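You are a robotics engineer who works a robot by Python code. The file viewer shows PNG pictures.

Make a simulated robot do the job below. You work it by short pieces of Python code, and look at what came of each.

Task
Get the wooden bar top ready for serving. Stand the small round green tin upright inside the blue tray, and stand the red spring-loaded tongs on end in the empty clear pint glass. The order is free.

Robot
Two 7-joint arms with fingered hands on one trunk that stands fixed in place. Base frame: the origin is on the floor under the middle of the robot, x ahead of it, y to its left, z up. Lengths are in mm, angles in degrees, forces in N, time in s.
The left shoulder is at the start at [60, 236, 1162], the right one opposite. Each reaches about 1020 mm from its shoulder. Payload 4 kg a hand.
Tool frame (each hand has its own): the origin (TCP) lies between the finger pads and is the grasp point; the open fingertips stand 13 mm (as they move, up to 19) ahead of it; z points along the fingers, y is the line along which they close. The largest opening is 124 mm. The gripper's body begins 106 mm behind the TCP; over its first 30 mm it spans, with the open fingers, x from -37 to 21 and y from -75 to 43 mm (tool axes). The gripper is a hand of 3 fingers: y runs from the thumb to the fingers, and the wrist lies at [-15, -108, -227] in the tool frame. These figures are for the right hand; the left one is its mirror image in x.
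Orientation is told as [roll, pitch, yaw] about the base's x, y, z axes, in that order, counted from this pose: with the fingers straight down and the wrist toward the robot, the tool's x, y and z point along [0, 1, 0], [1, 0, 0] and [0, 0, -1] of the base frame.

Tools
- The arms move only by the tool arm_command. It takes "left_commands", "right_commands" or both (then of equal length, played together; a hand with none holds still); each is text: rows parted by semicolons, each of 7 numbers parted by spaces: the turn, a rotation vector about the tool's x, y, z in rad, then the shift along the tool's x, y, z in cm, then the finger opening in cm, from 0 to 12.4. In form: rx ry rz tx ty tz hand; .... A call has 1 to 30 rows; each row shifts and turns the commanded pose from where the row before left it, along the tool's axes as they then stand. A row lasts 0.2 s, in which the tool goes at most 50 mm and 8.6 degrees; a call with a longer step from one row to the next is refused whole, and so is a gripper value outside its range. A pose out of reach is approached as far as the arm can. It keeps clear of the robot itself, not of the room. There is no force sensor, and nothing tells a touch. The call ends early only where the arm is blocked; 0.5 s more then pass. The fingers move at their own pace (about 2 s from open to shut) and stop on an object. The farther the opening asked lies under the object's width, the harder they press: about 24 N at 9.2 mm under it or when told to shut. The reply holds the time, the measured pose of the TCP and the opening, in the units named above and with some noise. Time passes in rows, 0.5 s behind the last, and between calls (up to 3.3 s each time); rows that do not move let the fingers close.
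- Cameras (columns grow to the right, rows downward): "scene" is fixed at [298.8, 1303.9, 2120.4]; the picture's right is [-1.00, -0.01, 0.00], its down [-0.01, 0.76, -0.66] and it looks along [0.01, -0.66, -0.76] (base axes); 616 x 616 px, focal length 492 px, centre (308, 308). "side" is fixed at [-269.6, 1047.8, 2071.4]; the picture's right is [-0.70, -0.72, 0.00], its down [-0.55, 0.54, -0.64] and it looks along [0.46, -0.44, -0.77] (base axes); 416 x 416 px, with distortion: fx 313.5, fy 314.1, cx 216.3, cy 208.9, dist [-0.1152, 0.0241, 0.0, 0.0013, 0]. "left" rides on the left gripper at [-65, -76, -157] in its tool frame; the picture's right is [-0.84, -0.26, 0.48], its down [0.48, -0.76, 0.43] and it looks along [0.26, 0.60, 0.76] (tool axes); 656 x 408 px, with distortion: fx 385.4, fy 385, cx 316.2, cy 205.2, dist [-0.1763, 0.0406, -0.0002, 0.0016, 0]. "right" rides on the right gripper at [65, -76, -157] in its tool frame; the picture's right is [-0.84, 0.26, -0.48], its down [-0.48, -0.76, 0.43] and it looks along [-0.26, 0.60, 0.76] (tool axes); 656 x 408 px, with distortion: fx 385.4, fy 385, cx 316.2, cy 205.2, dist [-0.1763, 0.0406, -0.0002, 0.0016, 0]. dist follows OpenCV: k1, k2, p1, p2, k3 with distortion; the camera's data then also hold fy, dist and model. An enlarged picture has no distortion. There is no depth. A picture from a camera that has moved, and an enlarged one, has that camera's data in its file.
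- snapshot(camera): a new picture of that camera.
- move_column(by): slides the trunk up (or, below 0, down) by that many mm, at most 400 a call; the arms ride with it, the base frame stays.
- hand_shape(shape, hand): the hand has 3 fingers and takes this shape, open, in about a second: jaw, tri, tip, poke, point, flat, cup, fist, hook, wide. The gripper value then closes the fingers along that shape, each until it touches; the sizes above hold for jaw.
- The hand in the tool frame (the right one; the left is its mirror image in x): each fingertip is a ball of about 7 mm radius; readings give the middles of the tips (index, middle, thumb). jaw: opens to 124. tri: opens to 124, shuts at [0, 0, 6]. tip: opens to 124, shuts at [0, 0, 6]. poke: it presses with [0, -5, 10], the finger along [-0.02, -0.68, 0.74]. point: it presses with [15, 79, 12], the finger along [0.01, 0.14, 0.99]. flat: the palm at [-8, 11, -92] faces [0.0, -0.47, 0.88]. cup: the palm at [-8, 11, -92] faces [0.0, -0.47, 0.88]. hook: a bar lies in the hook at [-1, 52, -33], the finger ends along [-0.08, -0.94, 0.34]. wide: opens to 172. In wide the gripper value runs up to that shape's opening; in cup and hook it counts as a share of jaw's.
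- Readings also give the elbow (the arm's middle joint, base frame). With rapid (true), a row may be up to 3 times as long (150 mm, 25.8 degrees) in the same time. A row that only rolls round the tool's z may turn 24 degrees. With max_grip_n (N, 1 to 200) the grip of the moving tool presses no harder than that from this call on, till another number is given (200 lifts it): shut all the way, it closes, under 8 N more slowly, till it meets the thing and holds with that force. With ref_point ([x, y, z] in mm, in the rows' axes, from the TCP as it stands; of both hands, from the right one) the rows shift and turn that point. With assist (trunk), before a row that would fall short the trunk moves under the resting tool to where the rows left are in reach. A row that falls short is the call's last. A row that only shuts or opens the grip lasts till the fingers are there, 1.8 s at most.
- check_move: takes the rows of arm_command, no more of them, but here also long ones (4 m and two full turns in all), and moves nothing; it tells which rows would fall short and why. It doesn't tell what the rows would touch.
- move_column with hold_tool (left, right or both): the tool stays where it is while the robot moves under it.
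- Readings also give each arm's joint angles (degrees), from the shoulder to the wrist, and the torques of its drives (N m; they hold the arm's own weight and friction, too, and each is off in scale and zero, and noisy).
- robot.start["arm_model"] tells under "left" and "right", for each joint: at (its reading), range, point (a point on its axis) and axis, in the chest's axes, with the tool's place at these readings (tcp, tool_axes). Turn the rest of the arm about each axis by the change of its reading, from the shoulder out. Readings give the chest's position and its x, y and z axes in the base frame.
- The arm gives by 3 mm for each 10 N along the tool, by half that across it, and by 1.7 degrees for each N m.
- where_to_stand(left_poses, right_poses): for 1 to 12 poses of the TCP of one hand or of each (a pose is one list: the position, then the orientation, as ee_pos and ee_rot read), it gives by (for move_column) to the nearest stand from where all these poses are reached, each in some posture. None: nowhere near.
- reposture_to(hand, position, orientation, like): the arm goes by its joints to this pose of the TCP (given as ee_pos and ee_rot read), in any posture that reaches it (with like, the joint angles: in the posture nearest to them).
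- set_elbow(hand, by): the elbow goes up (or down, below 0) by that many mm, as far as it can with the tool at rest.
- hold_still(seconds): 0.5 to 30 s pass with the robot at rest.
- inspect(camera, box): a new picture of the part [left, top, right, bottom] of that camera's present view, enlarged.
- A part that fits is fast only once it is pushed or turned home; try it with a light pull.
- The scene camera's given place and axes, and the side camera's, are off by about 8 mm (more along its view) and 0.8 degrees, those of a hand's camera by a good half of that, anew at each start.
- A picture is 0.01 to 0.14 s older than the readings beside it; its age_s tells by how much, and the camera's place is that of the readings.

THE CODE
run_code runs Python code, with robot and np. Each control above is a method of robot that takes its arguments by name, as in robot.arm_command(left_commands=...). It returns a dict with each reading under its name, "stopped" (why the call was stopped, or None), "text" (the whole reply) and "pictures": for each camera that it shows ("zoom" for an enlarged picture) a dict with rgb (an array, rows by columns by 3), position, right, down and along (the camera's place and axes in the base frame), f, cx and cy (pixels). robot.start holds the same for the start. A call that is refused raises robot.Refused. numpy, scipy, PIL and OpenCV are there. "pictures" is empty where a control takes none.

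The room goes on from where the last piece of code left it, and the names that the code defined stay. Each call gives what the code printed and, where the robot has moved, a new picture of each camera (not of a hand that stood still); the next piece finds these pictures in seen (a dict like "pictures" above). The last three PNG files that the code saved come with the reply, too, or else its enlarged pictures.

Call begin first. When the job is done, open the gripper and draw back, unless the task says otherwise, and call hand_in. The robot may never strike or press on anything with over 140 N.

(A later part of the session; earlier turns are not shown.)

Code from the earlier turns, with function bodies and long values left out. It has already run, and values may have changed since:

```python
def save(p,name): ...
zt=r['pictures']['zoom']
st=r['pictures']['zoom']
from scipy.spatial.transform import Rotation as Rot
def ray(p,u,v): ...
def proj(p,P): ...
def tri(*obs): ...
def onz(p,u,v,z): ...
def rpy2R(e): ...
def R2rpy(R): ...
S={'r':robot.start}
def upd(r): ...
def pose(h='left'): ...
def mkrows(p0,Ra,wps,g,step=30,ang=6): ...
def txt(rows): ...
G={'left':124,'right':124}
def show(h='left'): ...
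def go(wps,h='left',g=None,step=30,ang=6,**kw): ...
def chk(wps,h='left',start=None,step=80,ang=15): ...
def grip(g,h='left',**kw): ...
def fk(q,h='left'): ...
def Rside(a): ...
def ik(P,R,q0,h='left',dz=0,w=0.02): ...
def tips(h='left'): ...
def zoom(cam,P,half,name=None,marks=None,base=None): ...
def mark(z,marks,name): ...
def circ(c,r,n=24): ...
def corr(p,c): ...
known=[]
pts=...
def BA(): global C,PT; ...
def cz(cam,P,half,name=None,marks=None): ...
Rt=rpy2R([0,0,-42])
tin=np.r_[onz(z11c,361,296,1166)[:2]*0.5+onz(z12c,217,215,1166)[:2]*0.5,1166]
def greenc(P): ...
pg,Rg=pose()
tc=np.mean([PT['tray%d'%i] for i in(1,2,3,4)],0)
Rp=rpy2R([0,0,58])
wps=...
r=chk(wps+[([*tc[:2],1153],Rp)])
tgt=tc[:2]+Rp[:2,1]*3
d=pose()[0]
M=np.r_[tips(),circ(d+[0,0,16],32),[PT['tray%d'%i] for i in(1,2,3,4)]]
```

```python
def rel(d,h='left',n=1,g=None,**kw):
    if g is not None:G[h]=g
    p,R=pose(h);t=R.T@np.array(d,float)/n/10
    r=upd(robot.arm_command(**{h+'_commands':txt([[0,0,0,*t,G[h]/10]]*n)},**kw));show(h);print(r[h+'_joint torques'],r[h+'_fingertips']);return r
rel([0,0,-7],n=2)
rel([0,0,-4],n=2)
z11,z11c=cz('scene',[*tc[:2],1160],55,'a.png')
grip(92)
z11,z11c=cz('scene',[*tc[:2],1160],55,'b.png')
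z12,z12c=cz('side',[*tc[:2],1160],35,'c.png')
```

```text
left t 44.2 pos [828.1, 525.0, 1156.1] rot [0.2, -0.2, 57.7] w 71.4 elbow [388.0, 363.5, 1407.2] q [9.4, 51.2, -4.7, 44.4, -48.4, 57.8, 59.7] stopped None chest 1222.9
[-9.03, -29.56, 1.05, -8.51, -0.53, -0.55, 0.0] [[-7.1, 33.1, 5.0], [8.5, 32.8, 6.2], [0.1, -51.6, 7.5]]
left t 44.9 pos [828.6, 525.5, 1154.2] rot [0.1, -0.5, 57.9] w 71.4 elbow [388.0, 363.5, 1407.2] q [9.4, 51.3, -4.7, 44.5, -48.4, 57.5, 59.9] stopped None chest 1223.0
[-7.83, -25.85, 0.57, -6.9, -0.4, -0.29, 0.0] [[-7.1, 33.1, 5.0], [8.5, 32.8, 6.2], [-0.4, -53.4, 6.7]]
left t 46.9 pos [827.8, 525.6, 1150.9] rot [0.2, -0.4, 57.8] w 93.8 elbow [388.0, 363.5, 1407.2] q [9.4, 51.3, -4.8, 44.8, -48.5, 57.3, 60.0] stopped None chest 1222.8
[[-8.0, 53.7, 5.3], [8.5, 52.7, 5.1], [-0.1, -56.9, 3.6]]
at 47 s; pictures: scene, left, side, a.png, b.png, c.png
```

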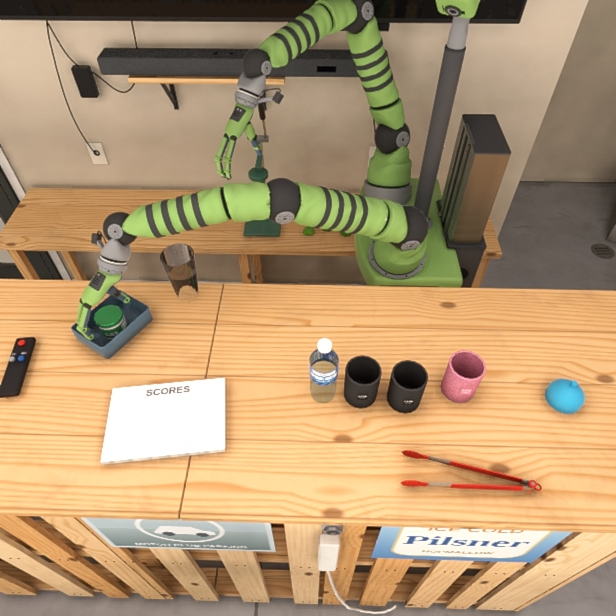

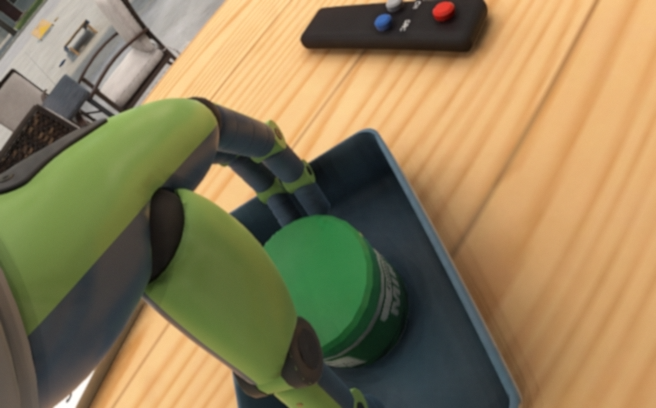

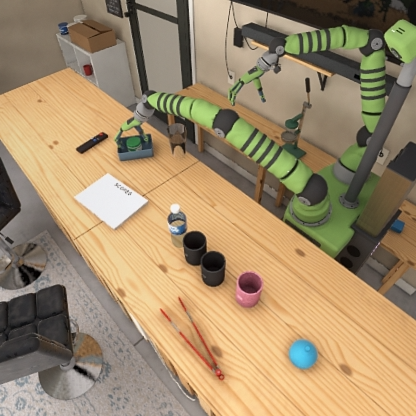

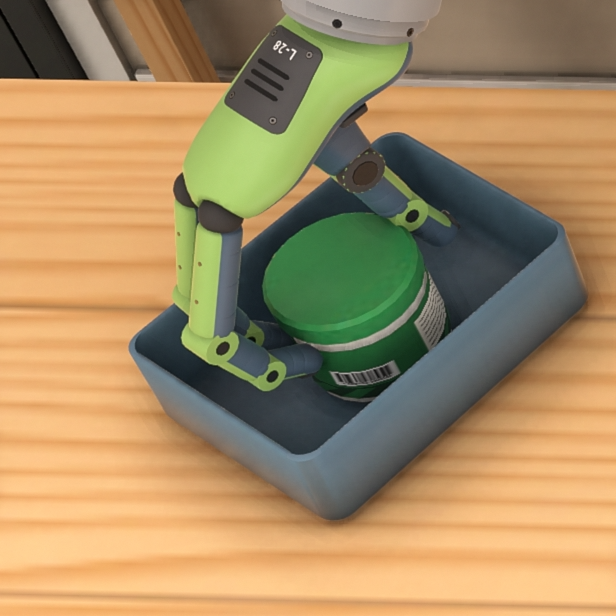

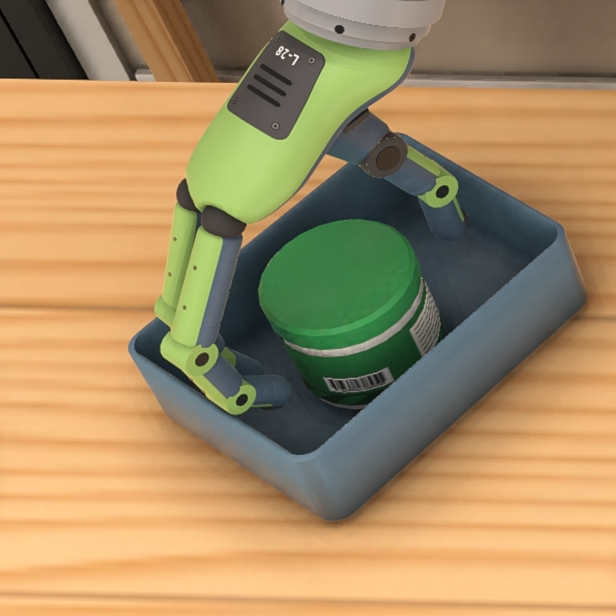

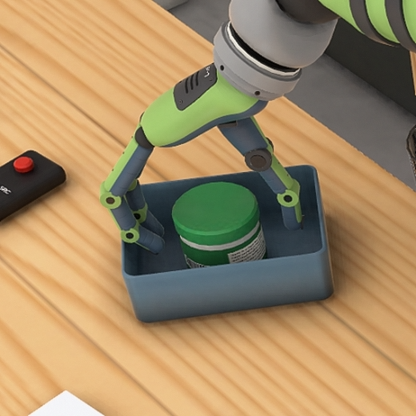

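```python
rel([0,0,90],n=6)
Rg=rpy2R([0,0,82.7])
wps=[([760,560,1340],Rp),([600,650,1440],rpy2R([0,0,62])),([250,820,1440],rpy2R([0,0,75])),([20,893,1400],Rg),([20,893,1280],Rg)]
r=chk(wps+[([20,893,1130],Rg)])
if 'every row' in r['text']:
    go(wps,step=30,ang=5,g=100)
    L4=robot.snapshot(camera='left')['pictures']['left'];T4=tips()
    M=np.r_[tips(),[PT[k] for k in('tipA','tipB','hinge','ring')]]
    z13,z13c=cz('scene',[0,893,1200],100,'b.png',M)
    mark(corr(L4,C['left']),M,'a.png')
    z14,z14c=cz('side',[0,893,1200],70,'c.png',M)
```

```text
left t 48.7 pos [828.2, 526.7, 1242.5] rot [0.1, -0.4, 57.8] w 91.5 elbow [399.4, 353.0, 1397.8] q [8.1, 53.2, -3.1, 27.8, -45.1, 69.5, 49.6] stopped None chest 1222.8
[-9.15, -28.22, 0.89, -8.52, -0.42, -0.47, -0.06] [[-8.0, 53.7, 5.3], [8.5, 52.7, 5.1], [0.1, -53.9, 3.8]]
18 every row is in reach
left fingertips at the last pose, as now bent (base frame): [[34.0, 943.0, 1122.0], [17.0, 945.0, 1122.0], [12.0, 838.0, 1123.0]]
left t 57.4 pos [18.6, 892.6, 1277.2] rot [-0.3, 0.3, 82.5] w 97.6 elbow [68.8, 432.0, 1572.7] q [53.5, 3.9, -49.6, 84.0, 27.0, 40.7, -31.8] stopped None chest 1220.9
at 57 s; pictures: scene, left, side, b.png, a.png, c.png
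```

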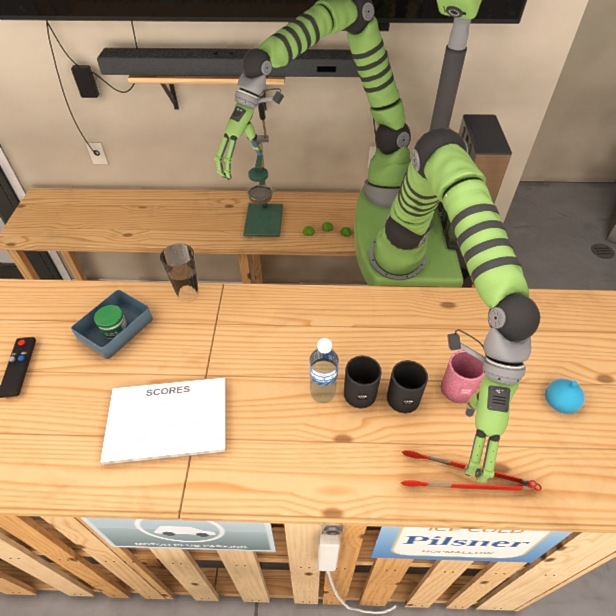

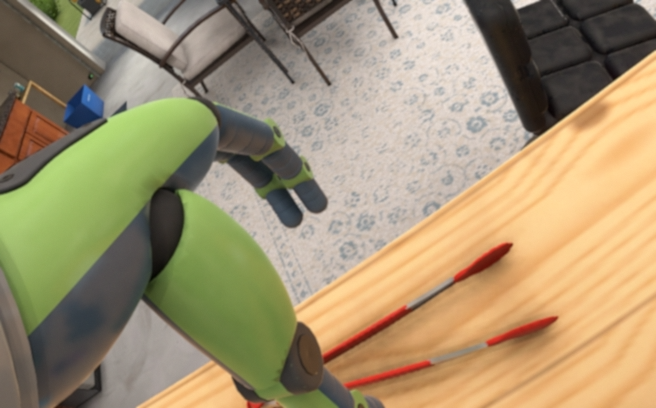

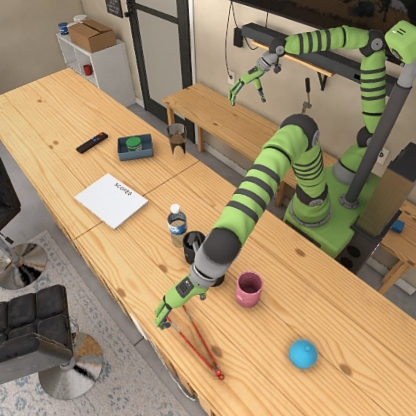

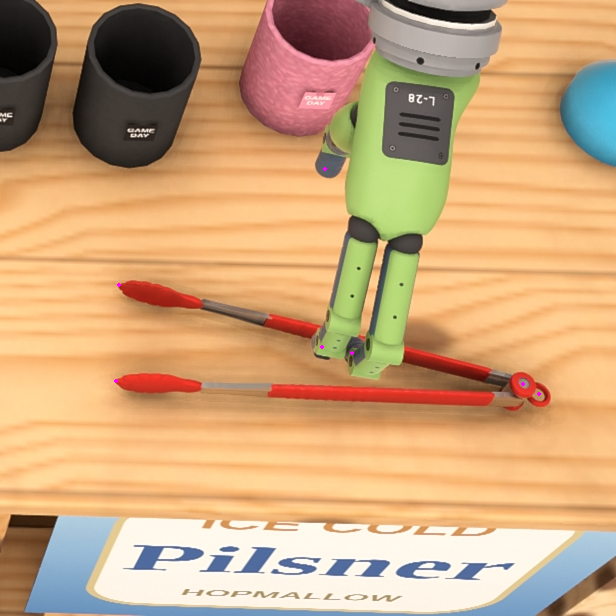

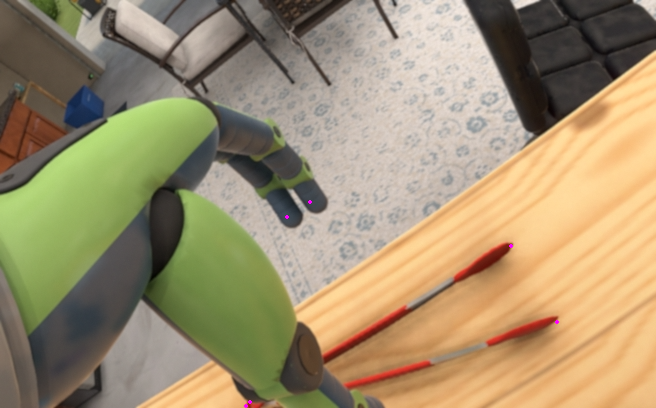

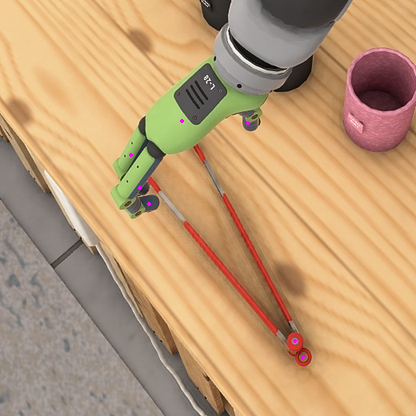

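```python
pts['tipA'].append(('left',L4,558,318));pts['tipB'].append(('left',L4,513,244))
pts['hA']=[('scene',zt,238,283),('side',st,205,151),('left',L4,430,362)]
pts['hB']=[('scene',zt,243,362),('side',st,150,188),('left',L4,407,307)]
known+= [('scene',z13,T4[2],327,166),('side',z14,T4[1],151,203)]
BA()
mid=(PT['hA']+PT['hB'])/2;ax=(PT['tipA']+PT['tipB'])/2-PT['ring'];ax[2]=0;ax/=np.linalg.norm(ax)
yawg=90+np.degrees(np.arctan2(ax[1],ax[0]));Rg=rpy2R([0,0,yawg])
gp=mid-ax*15;print(mid,gp,yawg,(gp-PT['ring'])@ax)
go([([*gp[:2],1170],Rg)],step=20,g=90)
M=np.r_[tips(),[PT[k] for k in('tipA','tipB','hinge','ring','hA','hB')]]
z13,z13c=cz('scene',[0,893,1150],85,'b.png',M)
z15,z15c=cz('left',[40,890,1124],170,'a.png',M)
```

```text
scene [-0.39, -0.67, -0.4, -3.36, -0.45, 6.69]
side [0.21, 0.01, -0.18, -5.59, 3.68, 0.08]
left [0.17, -0.49, 0.04, -0.93, 0.9, -1.83]
right [-0.09, -0.1, 0.2, 0.08, 0.62, 3.34]
known [0.6, 0.9, 0.7, 0.6, 0.7, 3.3, 0.5, 0.3, 0.8, 1.9, 3.3, 0.5, 0.5, 0.4, 0.3, 0.4, 0.5, 0.2, 0.9, 0.8, 0.2, 0.9, 2.0, 1.8, 0.6, 0.4, 0.8, 0.9]
tipA [ 120.3  847.7 1123.7] [0.5, 0.7, 0.5]
tipB [ 128.8  914.1 1123.2] [0.7, 0.2, 0.7]
hinge [-133.8  914.3 1136.3] [0.6, 0.6]
ring [-147.8  916.3 1124.4] [0.3, 0.4]
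tray1 [ 833.2  429.3 1160.1] [0.7, 1.3, 1.2, 0.7]
tray2 [ 737.3  487.8 1158.6] [2.3, 1.7, 0.6]
tray3 [ 817.1  619.9 1159.4] [1.1, 1.3, 1.2, 0.3]
tray4 [ 914.9  560.4 1158.7] [0.9, 2.2, 1.3, 0.7]
red [1036.4  591.3 1133.7] [0.6, 1.1, 0.5]
seam [ 571.   353.1 1106.2] [2.0, 0.2, 0.6, 0.9, 0.9]
tintop [ 211.4  436.3 1167.4] [0.8, 2.4, 1.3]
glasstop [ 661.9  394.8 1256.5] [1.6, 0.5, 1.4, 0.3]
cap [ 288.4  698.6 1300. ] [0.5, 0.5]
k1 [ 201.1  700.3 1209.7] [0.0, 0.0]
k2 [ 101.6  709.7 1207.3] [0.0, 0.0]
hA [  22.6  869.8 1124.8] [0.2, 1.3, 1.0]
hB [  28.8  918.3 1126.5] [1.3, 0.9, 0.7]
[  25.7  894.  1125.6] [  10.8  896.  1125.6] 82.58256838791895 159.90739699737148
left t 59.2 pos [11.2, 895.2, 1171.3] rot [0.4, 0.1, 82.9] w 89.5 elbow [88.2, 463.6, 1553.1] q [60.8, 10.3, -44.9, 93.3, 45.5, 29.8, -49.4] stopped None chest 1220.9
at 59 s; pictures: scene, left, side, b.png, a.png
```

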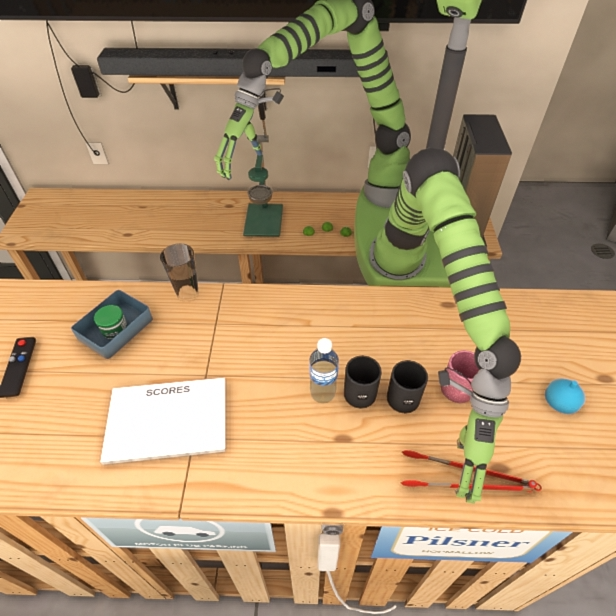

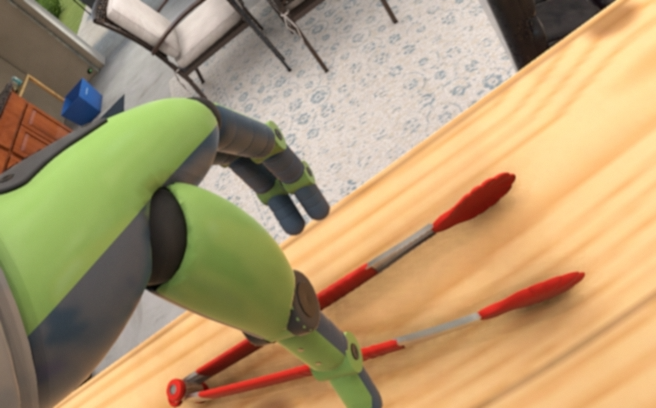

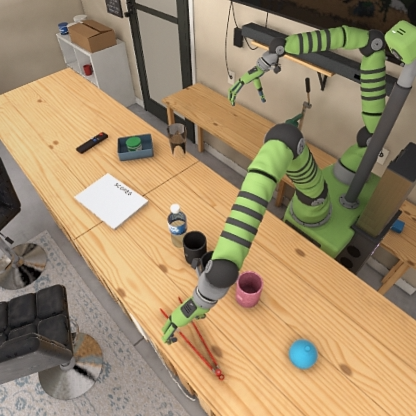

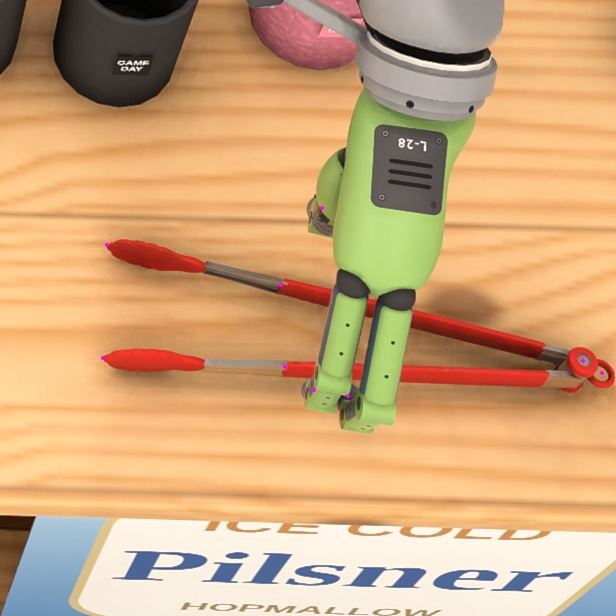

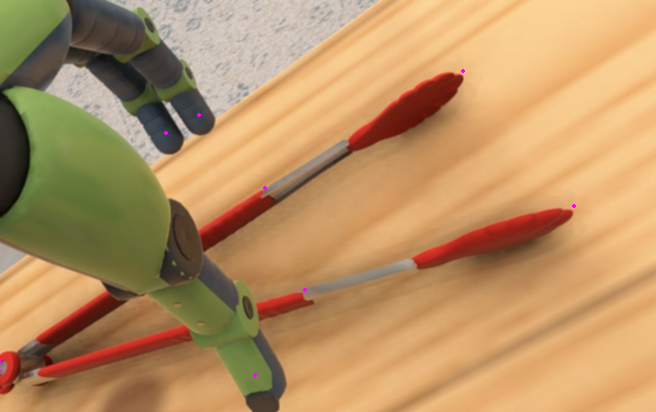

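```python
gp2=gp+ax*2
go([([gp2[0],gp2[1]-0.5,1140],Rg)],step=10)
a=robot.snapshot(camera='scene')['pictures']['scene']['rgb'][440:500,395:450].astype(int);b=seen['scene']['rgb'][440:500,395:450].astype(int)
dd=(np.abs(a-b).max(2)>50).sum();print('changed px',dd)
if dd<25:
    go([([gp2[0],gp2[1]-0.5,1128],Rg)],step=6)
    grip(50,max_grip_n=20)
    z15,z15c=cz('left',[40,890,1124],200,'a.png',tips())
    z13,z13c=cz('scene',[0,893,1130],85,'b.png',tips())
    z14,z14c=cz('side',[0,893,1130],55,'c.png',tips())
```

```text
left t 60.4 pos [11.8, 895.6, 1139.4] rot [-0.1, 0.1, 82.4] w 89.5 elbow [87.1, 474.5, 1539.0] q [64.2, 12.5, -41.7, 95.1, 52.7, 27.9, -56.5] stopped None chest 1220.9
changed px 0
left t 61.7 pos [12.2, 894.1, 1129.5] rot [-0.1, 0.1, 82.5] w 89.5 elbow [86.8, 478.8, 1538.7] q [65.3, 13.3, -40.5, 95.9, 55.2, 26.9, -58.9] stopped None chest 1220.9
left t 63.4 pos [14.6, 895.4, 1128.6] rot [-0.1, 0.1, 82.5] w 44.6 elbow [87.9, 478.8, 1536.6] q [65.2, 13.3, -40.5, 95.8, 55.1, 26.9, -58.7] stopped None chest 1220.9
[[-7.6, 27.5, 4.4], [9.4, 28.7, 3.5], [0.2, -27.0, 7.9]]
at 63 s; pictures: scene, left, side, a.png, b.png, c.png
```

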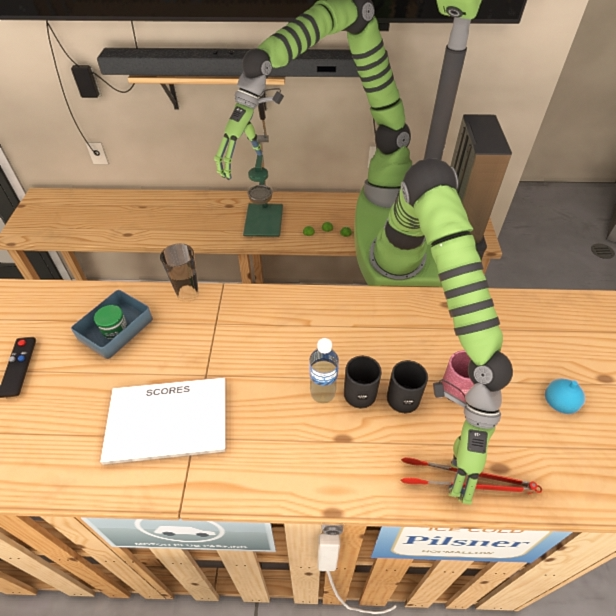

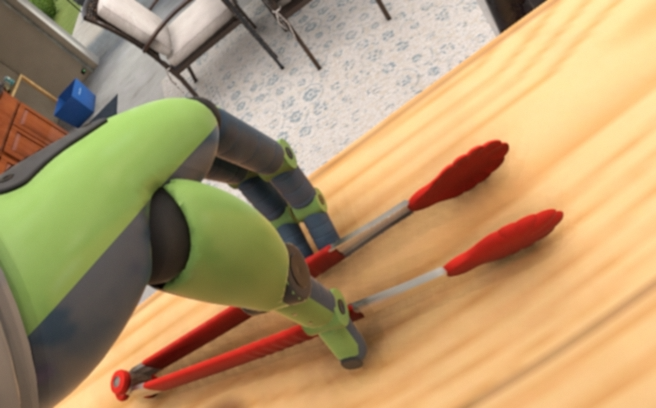

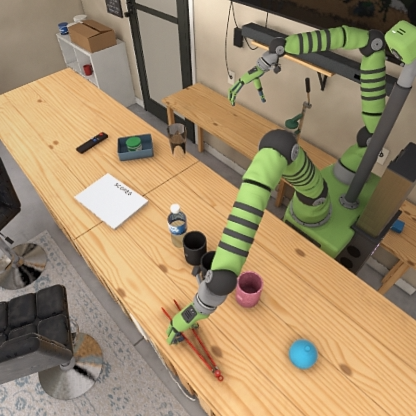

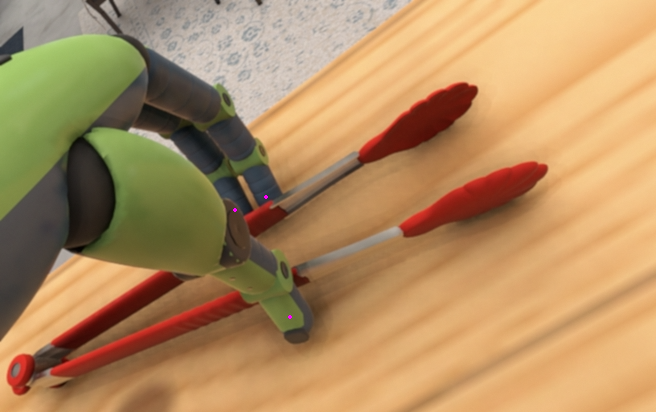

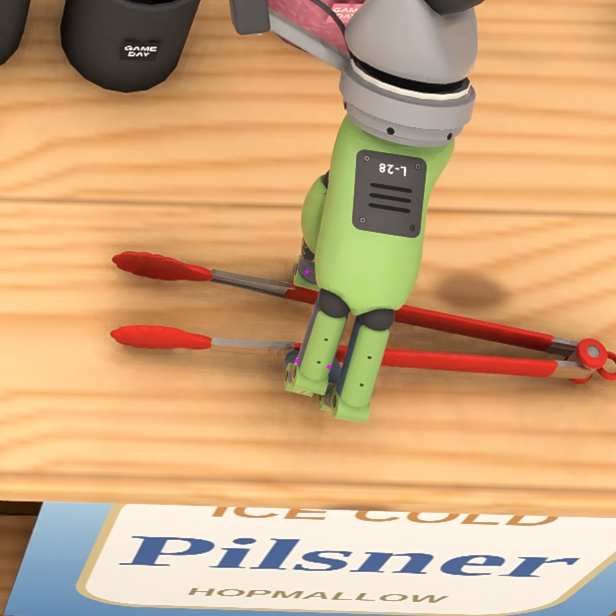

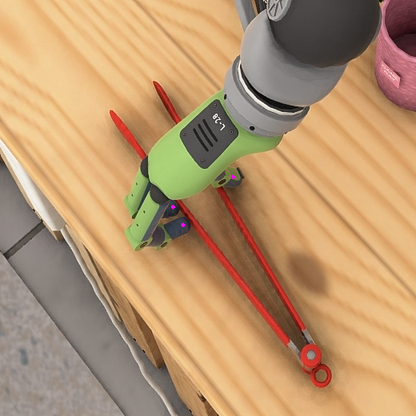

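```python
grip(30);grip(0)
z15,z15c=cz('left',[30,890,1124],200,'a.png',tips())
z13,z13c=cz('scene',[0,893,1130],85,'b.png',tips())
z14,z14c=cz('side',[0,893,1130],55,'c.png',tips())
```

```text
left t 64.4 pos [14.3, 895.9, 1129.0] rot [0.0, 0.0, 82.5] w 19.0 elbow [87.9, 478.8, 1536.6] q [65.2, 13.3, -40.5, 95.8, 55.1, 26.8, -58.8] stopped None chest 1220.9
[[-7.8, 16.6, 4.1], [9.2, 17.4, 4.1], [0.1, -11.8, 7.9]]
left t 65.3 pos [14.5, 895.9, 1128.7] rot [-0.1, 0.1, 82.5] w 12.6 elbow [87.9, 478.8, 1536.6] q [65.2, 13.3, -40.5, 95.8, 55.1, 26.8, -58.8] stopped None chest 1220.9
[[-7.5, 13.8, 4.8], [9.9, 13.5, 3.9], [0.3, -9.8, 7.8]]
at 65 s; pictures: scene, left, side, a.png, b.png, c.png
```

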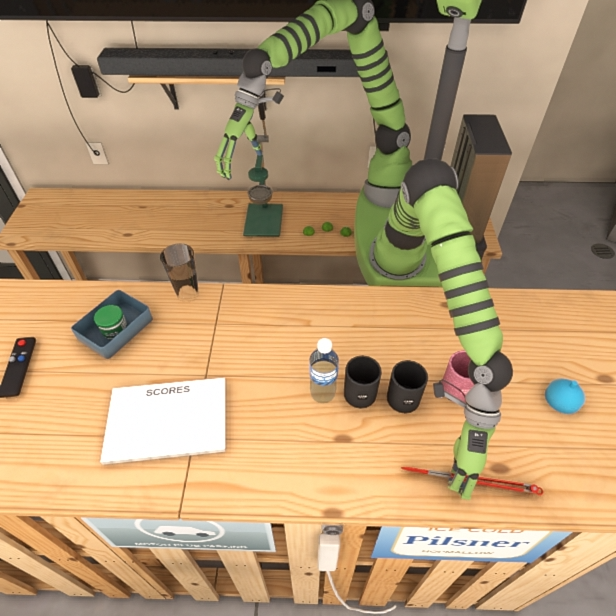

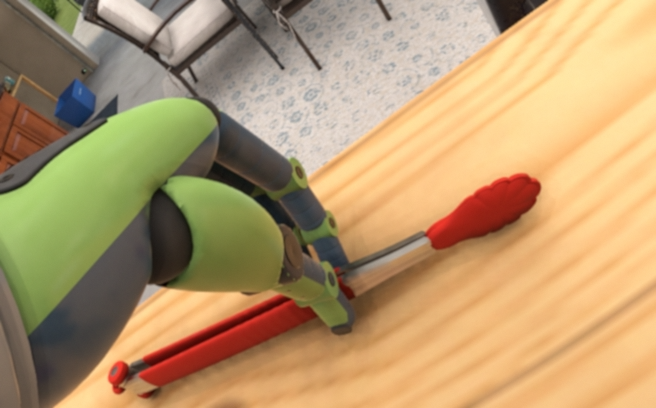

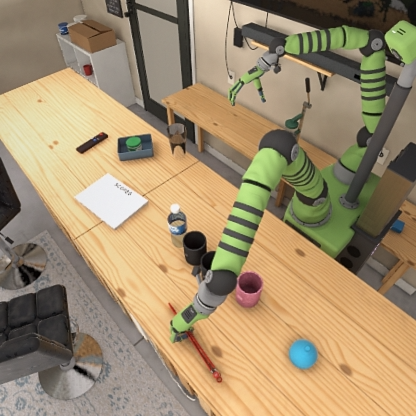

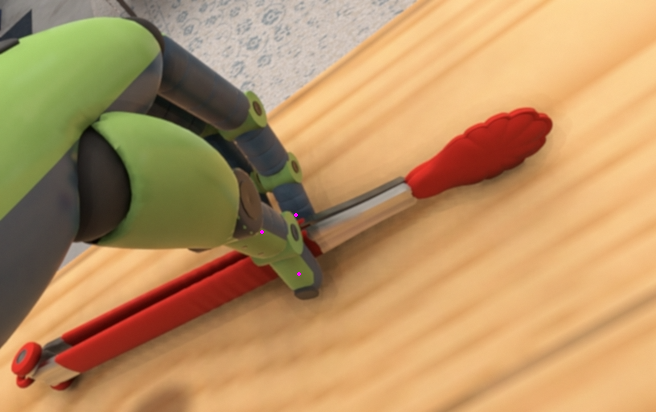

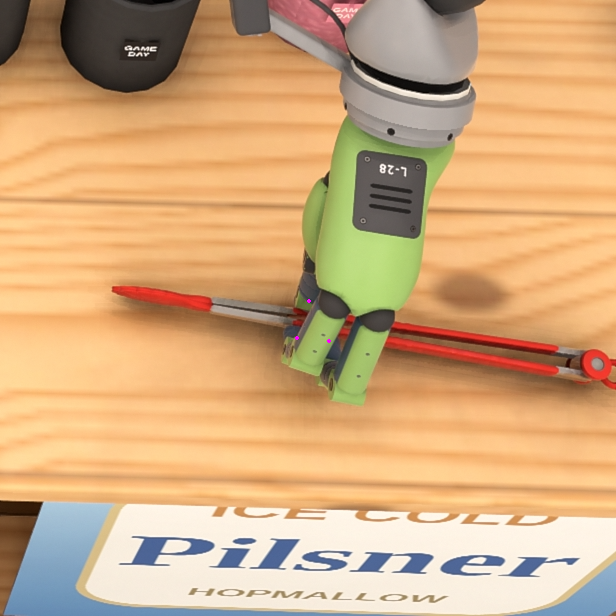

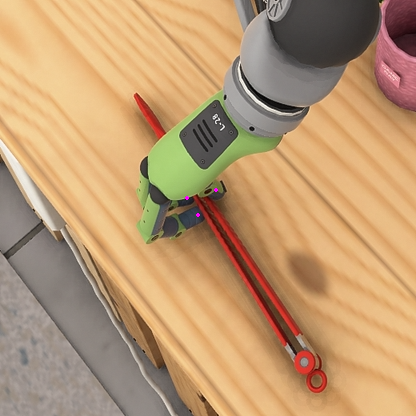

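```python
Lg=seen['left'];pG,RG=pose()
rel([0,0,35],n=6)
upd(robot.hold_still(seconds=1.0))
z15,z15c=cz('left',[30,890,1159],200,'a.png',tips())
z13,z13c=cz('scene',[-10,893,1160],85,'b.png',tips())
z14,z14c=cz('side',[-10,893,1160],55,'c.png',tips())
```

```text
left t 67.0 pos [13.7, 895.5, 1161.7] rot [0.0, -0.2, 82.7] w 9.2 elbow [83.0, 462.0, 1550.2] q [61.9, 10.7, -43.6, 94.1, 47.6, 28.9, -51.4] stopped None chest 1220.8
[0.61, -20.18, -3.14, -8.87, 0.26, -0.43, 0.05] [[-9.4, 11.7, 5.9], [8.3, 13.5, 3.1], [0.2, -9.8, 7.1]]
at 68 s; pictures: scene, left, side, a.png, b.png, c.png
```

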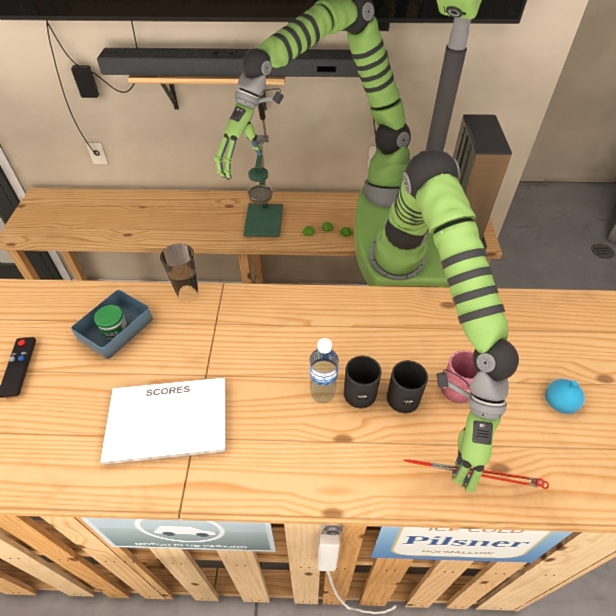

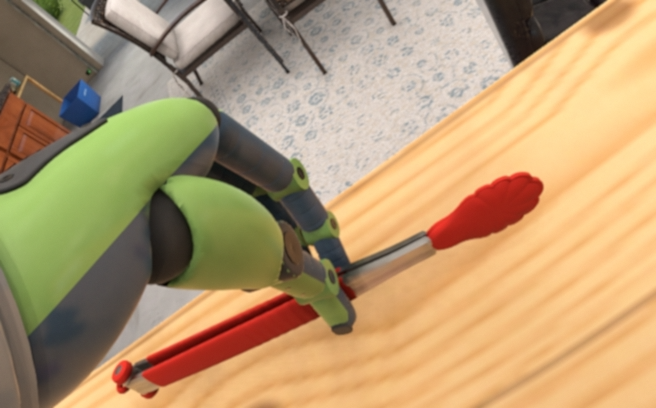

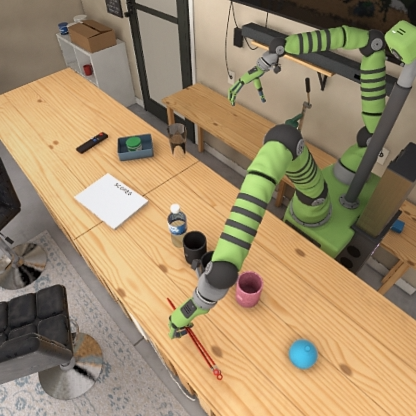

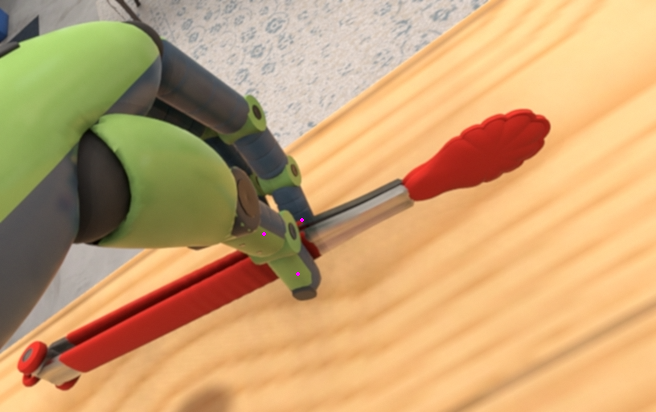

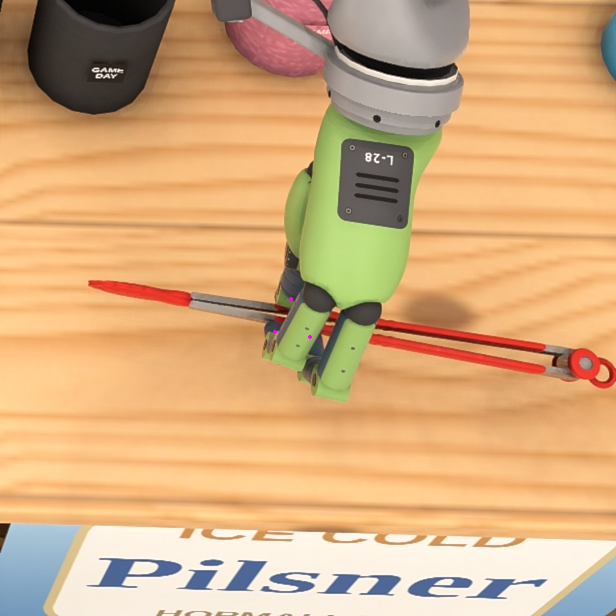

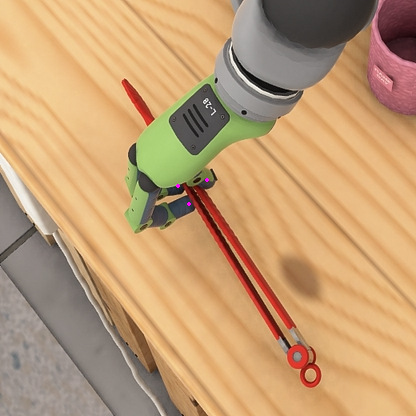

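```python
def slerp(Ra,Rb,t): return Ra@Rot.from_rotvec(t*Rot.from_matrix(Ra.T@Rb).as_rotvec()).as_matrix()
gl=PT['glasstop'].copy()
for a in(-20,0,15):
    Rs=Rside(a)
    wps=[([14,885,1300],Rg),([60,830,1450],Rg),([250,740,1530],slerp(Rg,Rs,0.45)),([500,580,1540],Rs),([*gl[:2],1500],Rs),([*gl[:2],1295],Rs)]
    chk(wps)
    q=np.array(S['r']['left_joint angles']);p0,Ra=pose()
    for p1,Rb in wps:
        for t in np.linspace(0,1,5)[1:]:
            q,e,P=ik(p0+(np.array(p1)-p0)*t,slerp(Ra,Rb,t),q)
        p0,Ra=np.array(p1,float),Rb
        print(a,q,round(e,1),P[3],P[5])
```

```text
19 every row is in reach
left fingertips at the last pose, as now bent (base frame): [[671.0, 404.0, 1305.0], [670.0, 405.0, 1287.0], [665.0, 383.0, 1296.0]]
-20 [ 54.5   1.8 -47.6  83.   23.   42.2 -29. ] 0.0 [  59.5  417.8 1577.3] [ -14.9  780.2 1526.7]
-20 [ 53.3  -9.4 -32.6  71.9  -2.4  59.1  -6.5] 0.0 [  24.   359.9 1599.5] [  31.1  725.2 1676.7]
-20 [ 44.2 -17.2 -26.   77.4  20.6  60.7  10.1] 0.0 [ -11.7  326.6 1603.9] [  72.8  678.1 1697.3]
-20 [ 26.7 -20.9 -13.3 114.9 109.3  25.  -43. ] 0.0 [ -38.6  330.8 1596.7] [ 250.1  556.4 1524.9]
-20 [ 92.8 -26.9  66.9 118.8 162.   29.2 -67.4] 0.0 [ 104.6  205.8 1617.3] [ 412.1  371.2 1484.9]
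-20 [127.  -58.9  82.5 132.6 162.   63.3 -38. ] 24.0 [ 294.9   76.5 1502.8] [ 405.7  374.9 1307.6]
19 every row is in reach
left fingertips at the last pose, as now bent (base frame): [[667.0, 406.0, 1305.0], [666.0, 407.0, 1287.0], [669.0, 384.0, 1296.0]]
0 [ 54.5   1.8 -47.6  83.   23.   42.2 -29. ] 0.0 [  59.5  417.8 1577.3] [ -14.9  780.2 1526.7]
0 [ 53.3  -9.4 -32.6  71.9  -2.4  59.1  -6.5] 0.0 [  24.   359.9 1599.5] [  31.1  725.2 1676.7]
0 [ 49.2 -22.3 -18.   85.4  12.6  49.2  19.5] 0.0 [ -24.7  291.9 1607.8] [  83.6  639.8 1689.7]
0 [ 20.3 -24.8  -5.7 122.5  25.  -22.1  46. ] 0.0 [ -64.   326.1 1590.3] [ 273.3  472.4 1524.9]
0 [ 15.1  -1.7  21.1 118.5  51.7 -55.6  28.7] 0.0 [  88.2  365.9 1598.3] [ 435.2  287.1 1484.9]
0 [ 19.3  17.1  16.7 132.4  30.7 -77.5  53.7] 0.0 [ 208.5  400.  1554.3] [ 435.2  287.2 1279.9]
19 every row is in reach
left fingertips at the last pose, as now bent (base frame): [[664.0, 407.0, 1305.0], [662.0, 408.0, 1287.0], [671.0, 387.0, 1296.0]]
15 [ 54.5   1.8 -47.6  83.   23.   42.2 -29. ] 0.0 [  59.5  417.8 1577.3] [ -14.9  780.2 1526.7]
15 [ 53.3  -9.4 -32.6  71.9  -2.4  59.1  -6.5] 0.0 [  24.   359.9 1599.5] [  31.1  725.2 1676.7]
15 [ 54.9 -25.1 -11.6  90.6   6.6  41.9  27.5] 0.0 [ -23.1  266.6 1610.9] [  96.8  612.7 1683.5]
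15 [ 70.7 -30.9  35.1 123.8  37.  -24.5  57. ] 0.0 [  23.4  195.  1617.1] [ 308.8  417.4 1524.9]
15 [ 99.1 -45.4  80.7 113.5  80.3 -31.2  41.7] 0.0 [ 143.    80.8 1580.1] [ 470.8  232.1 1484.8]
15 [118.6 -53.2 104.  126.9  60.4 -46.8  81.5] 0.0 [ 248.9   64.7 1529.2] [ 470.8  232.1 1279.9]
at 68 s; pictures: scene, side
```

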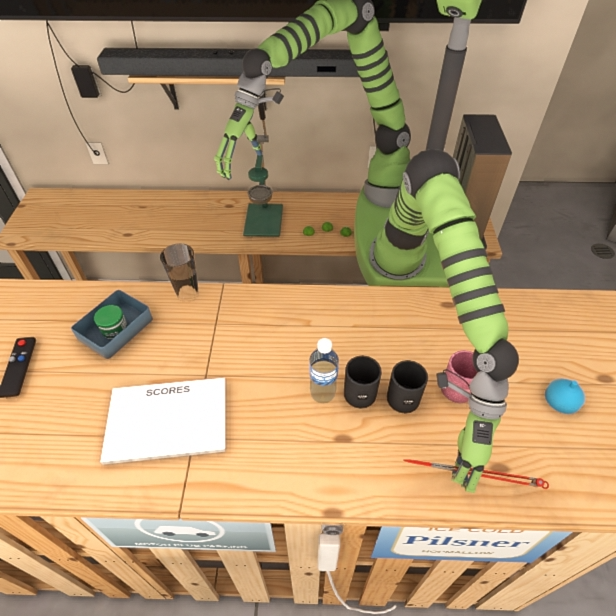

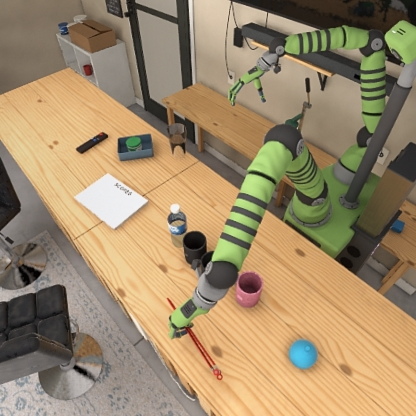

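```python
Rr=rpy2R([0,-28,85])
r=chk([([680,70,1380],Rr)],h='right')
if 'every row' in r['text']: go([([680,70,1380],Rr)],h='right')
Rs=Rside(0)
go([([14,880,1300],Rg),([60,820,1450],Rg),([250,740,1530],slerp(Rg,Rs,0.45))],step=20,ang=4)
print(S['r']['left_fingertips'])
```

```text
3 every row is in reach
right fingertips at the last pose, as now bent (base frame): [[677.0, 133.0, 1408.0], [694.0, 132.0, 1408.0], [674.0, 10.0, 1346.0]]
right t 70.0 pos [682.0, 70.5, 1380.2] rot [-0.2, -28.0, 85.1] w 123.5 elbow [349.1, -311.9, 1485.3] q [1.1, 42.2, 37.2, 63.2, 16.9, 57.4, -69.5] stopped None chest 1221.1
left t 76.8 pos [247.7, 739.7, 1530.4] rot [-40.6, -1.6, 85.9] w 9.4 elbow [-27.5, 287.8, 1607.2] q [48.3, -22.9, -18.6, 85.7, 12.1, 49.1, 19.7] stopped None chest 1220.8
[[-7.3, 13.8, 4.7], [10.0, 13.8, 3.1], [-0.4, -10.0, 6.8]]
at 77 s; pictures: scene, right, left, side
```

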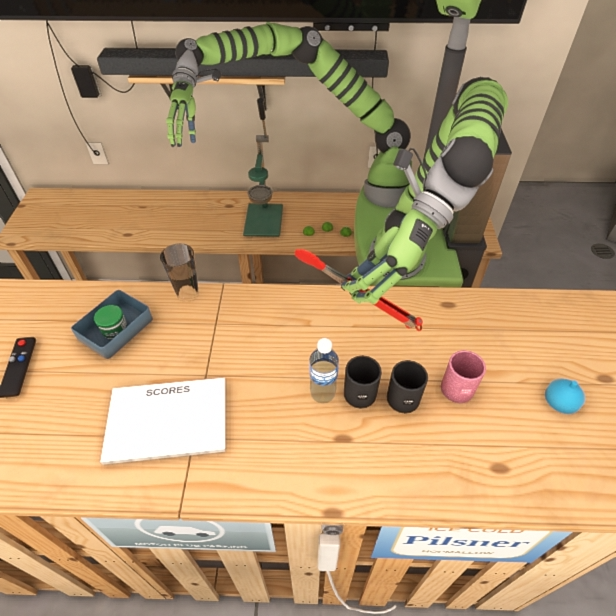

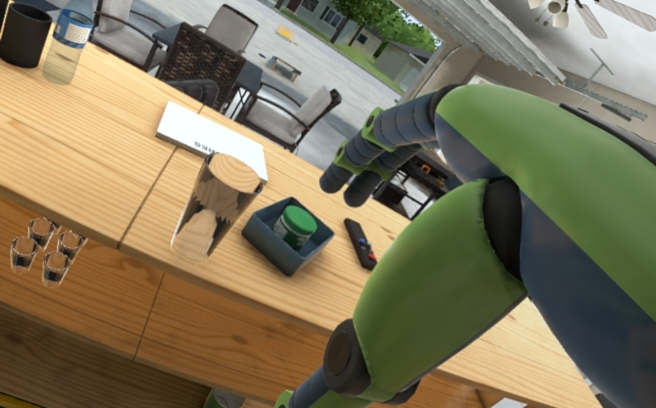

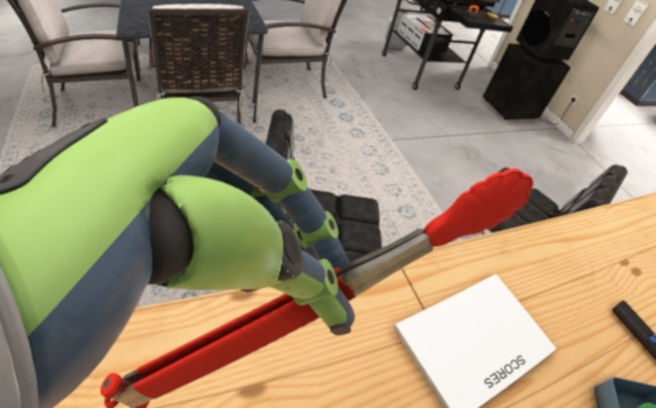

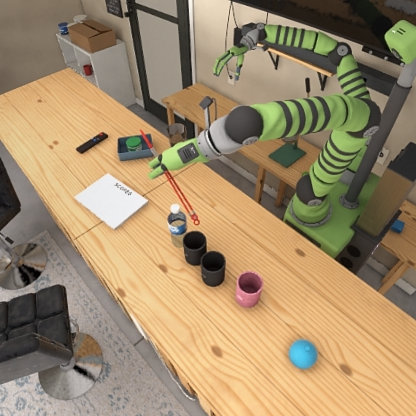

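```python
go([([480,590,1540],Rs),([*gl[:2],1490],Rs)],step=20,ang=4)
print(S['r']['left_fingertips'])
p,R=pose();end=p+R@[172,2,6]
M=np.r_[tips(),[end],circ(gl,42)]
z16,z16c=cz('scene',[*gl[:2],1400],90,'a.png',M)
z17,z17c=cz('side',[*gl[:2],1400],60,'b.png',M)
z18,z18c=cz('right',[*gl[:2],1330],150,'c.png',M)
```

```text
left t 83.2 pos [661.8, 395.1, 1489.1] rot [-90.0, -0.1, 90.1] w 9.3 elbow [90.4, 368.3, 1597.8] q [8.2, -1.4, 14.0, 119.9, 50.3, -56.8, 30.2] stopped None chest 1221.2
[[-7.3, 13.8, 4.7], [10.0, 13.8, 3.1], [-0.4, -10.0, 6.8]]
at 83 s; pictures: scene, left, side, a.png, b.png, c.png
```

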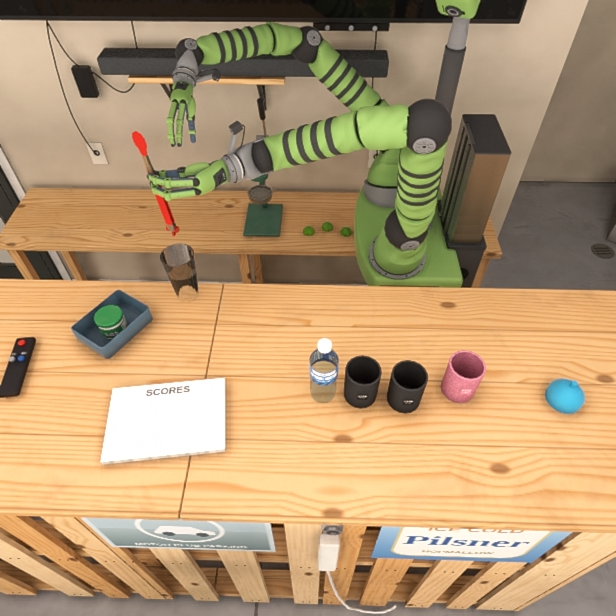

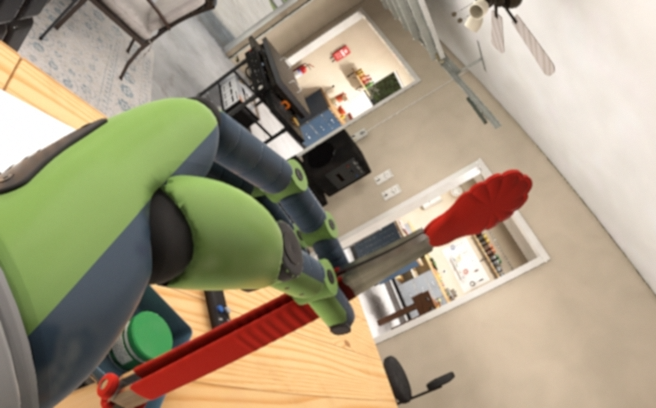

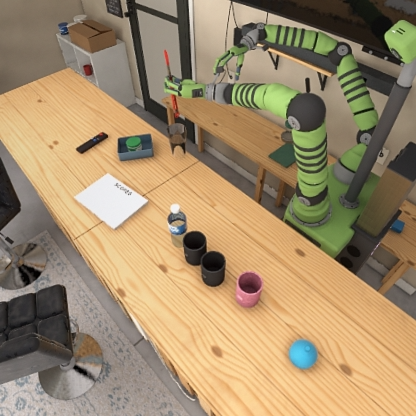

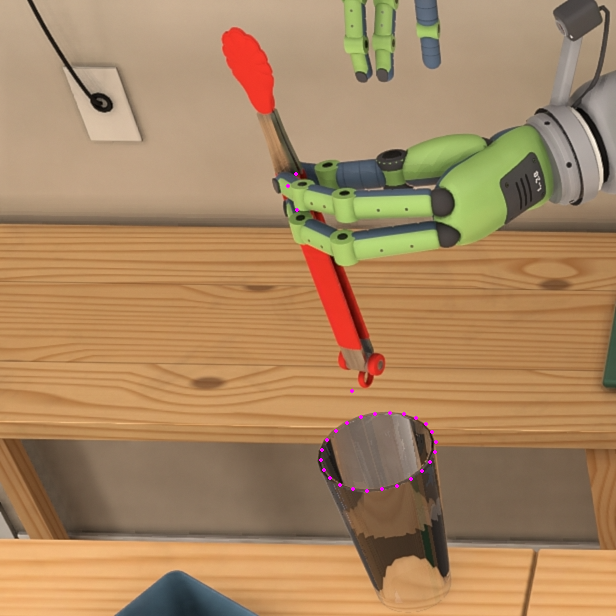

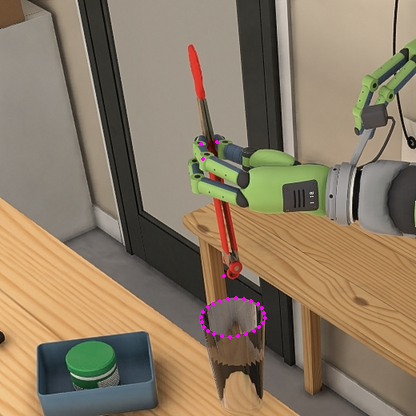

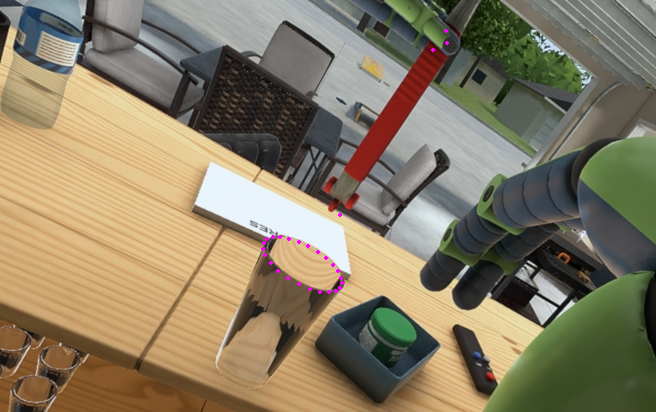

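```python
P,e=tri((z16c,366,386),(z17c,232,279),(z18c,331,212));print('end',P,e,R.T@(P-p))
Pt,e=tri((z16c,231,29),(z17c,191,44));print('tip',Pt,e,R.T@(Pt-p))
z19,z19c=cz('scene',[*gl[:2],1290],35,'a.png',circ(gl,42))
z20,z20c=cz('right',[*gl[:2],1240],85,'b.png',np.r_[circ(gl,42),circ([*gl[:2],1111],30)])
z21,z21c=cz('side',[*gl[:2],1230],35,'c.png',np.r_[circ(gl,42),circ([*gl[:2],1111],30)])
```

```text
end [ 658.4  392.6 1317. ] [0.8 1.2 0.5] [172.1  -2.8  -3.4]
tip [ 678.   397.7 1597.9] [0.7 0.7] [-108.8    2.8   16.2]
at 83 s; pictures: a.png, b.png, c.png
```

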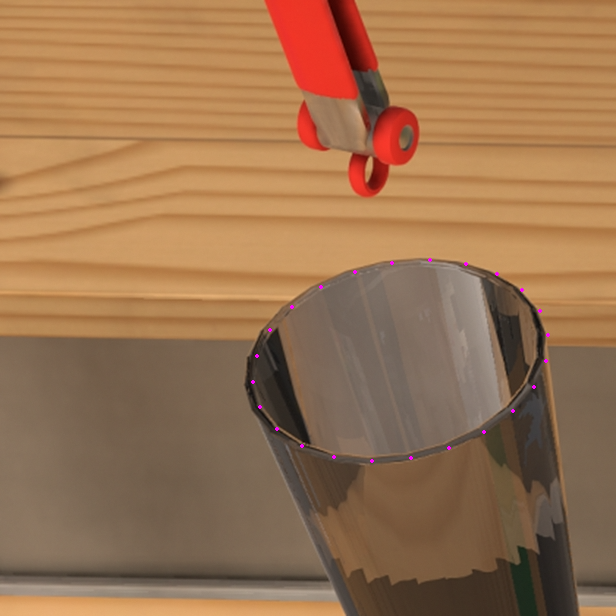

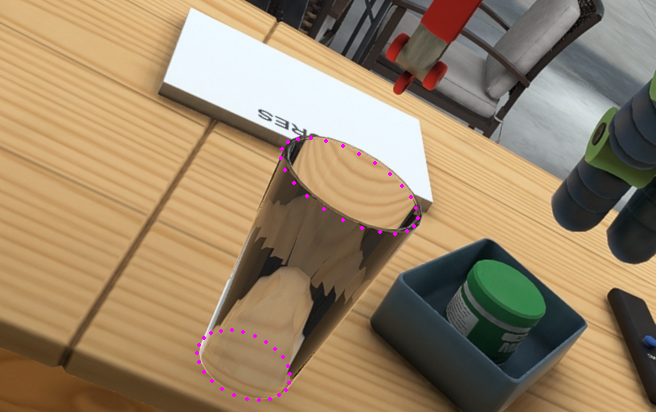

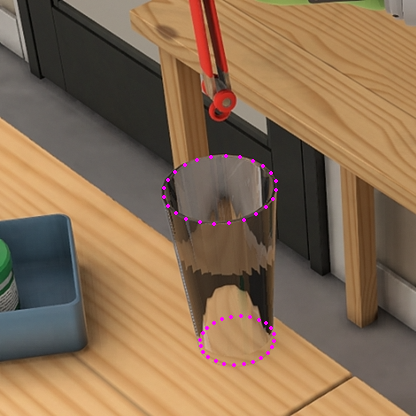

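```python
ref=robot.snapshot(camera='scene')['pictures']['scene']['rgb'].astype(int)
go([([666,398,1445],Rs)],step=12)
z19,z19c=cz('scene',[*gl[:2],1230],45,'a.png',circ(gl,42))
z20,z20c=cz('right',[*gl[:2],1240],85,'b.png',np.r_[circ(gl,42),circ([*gl[:2],1111],30)])
```

```text
left t 84.4 pos [667.2, 396.6, 1446.7] rot [-90.0, -0.1, 90.1] w 9.3 elbow [112.1, 369.3, 1595.6] q [9.2, 1.8, 12.8, 123.3, 45.0, -60.1, 37.0] stopped None chest 1221.2
at 84 s; pictures: scene, left, side, a.png, b.png
```

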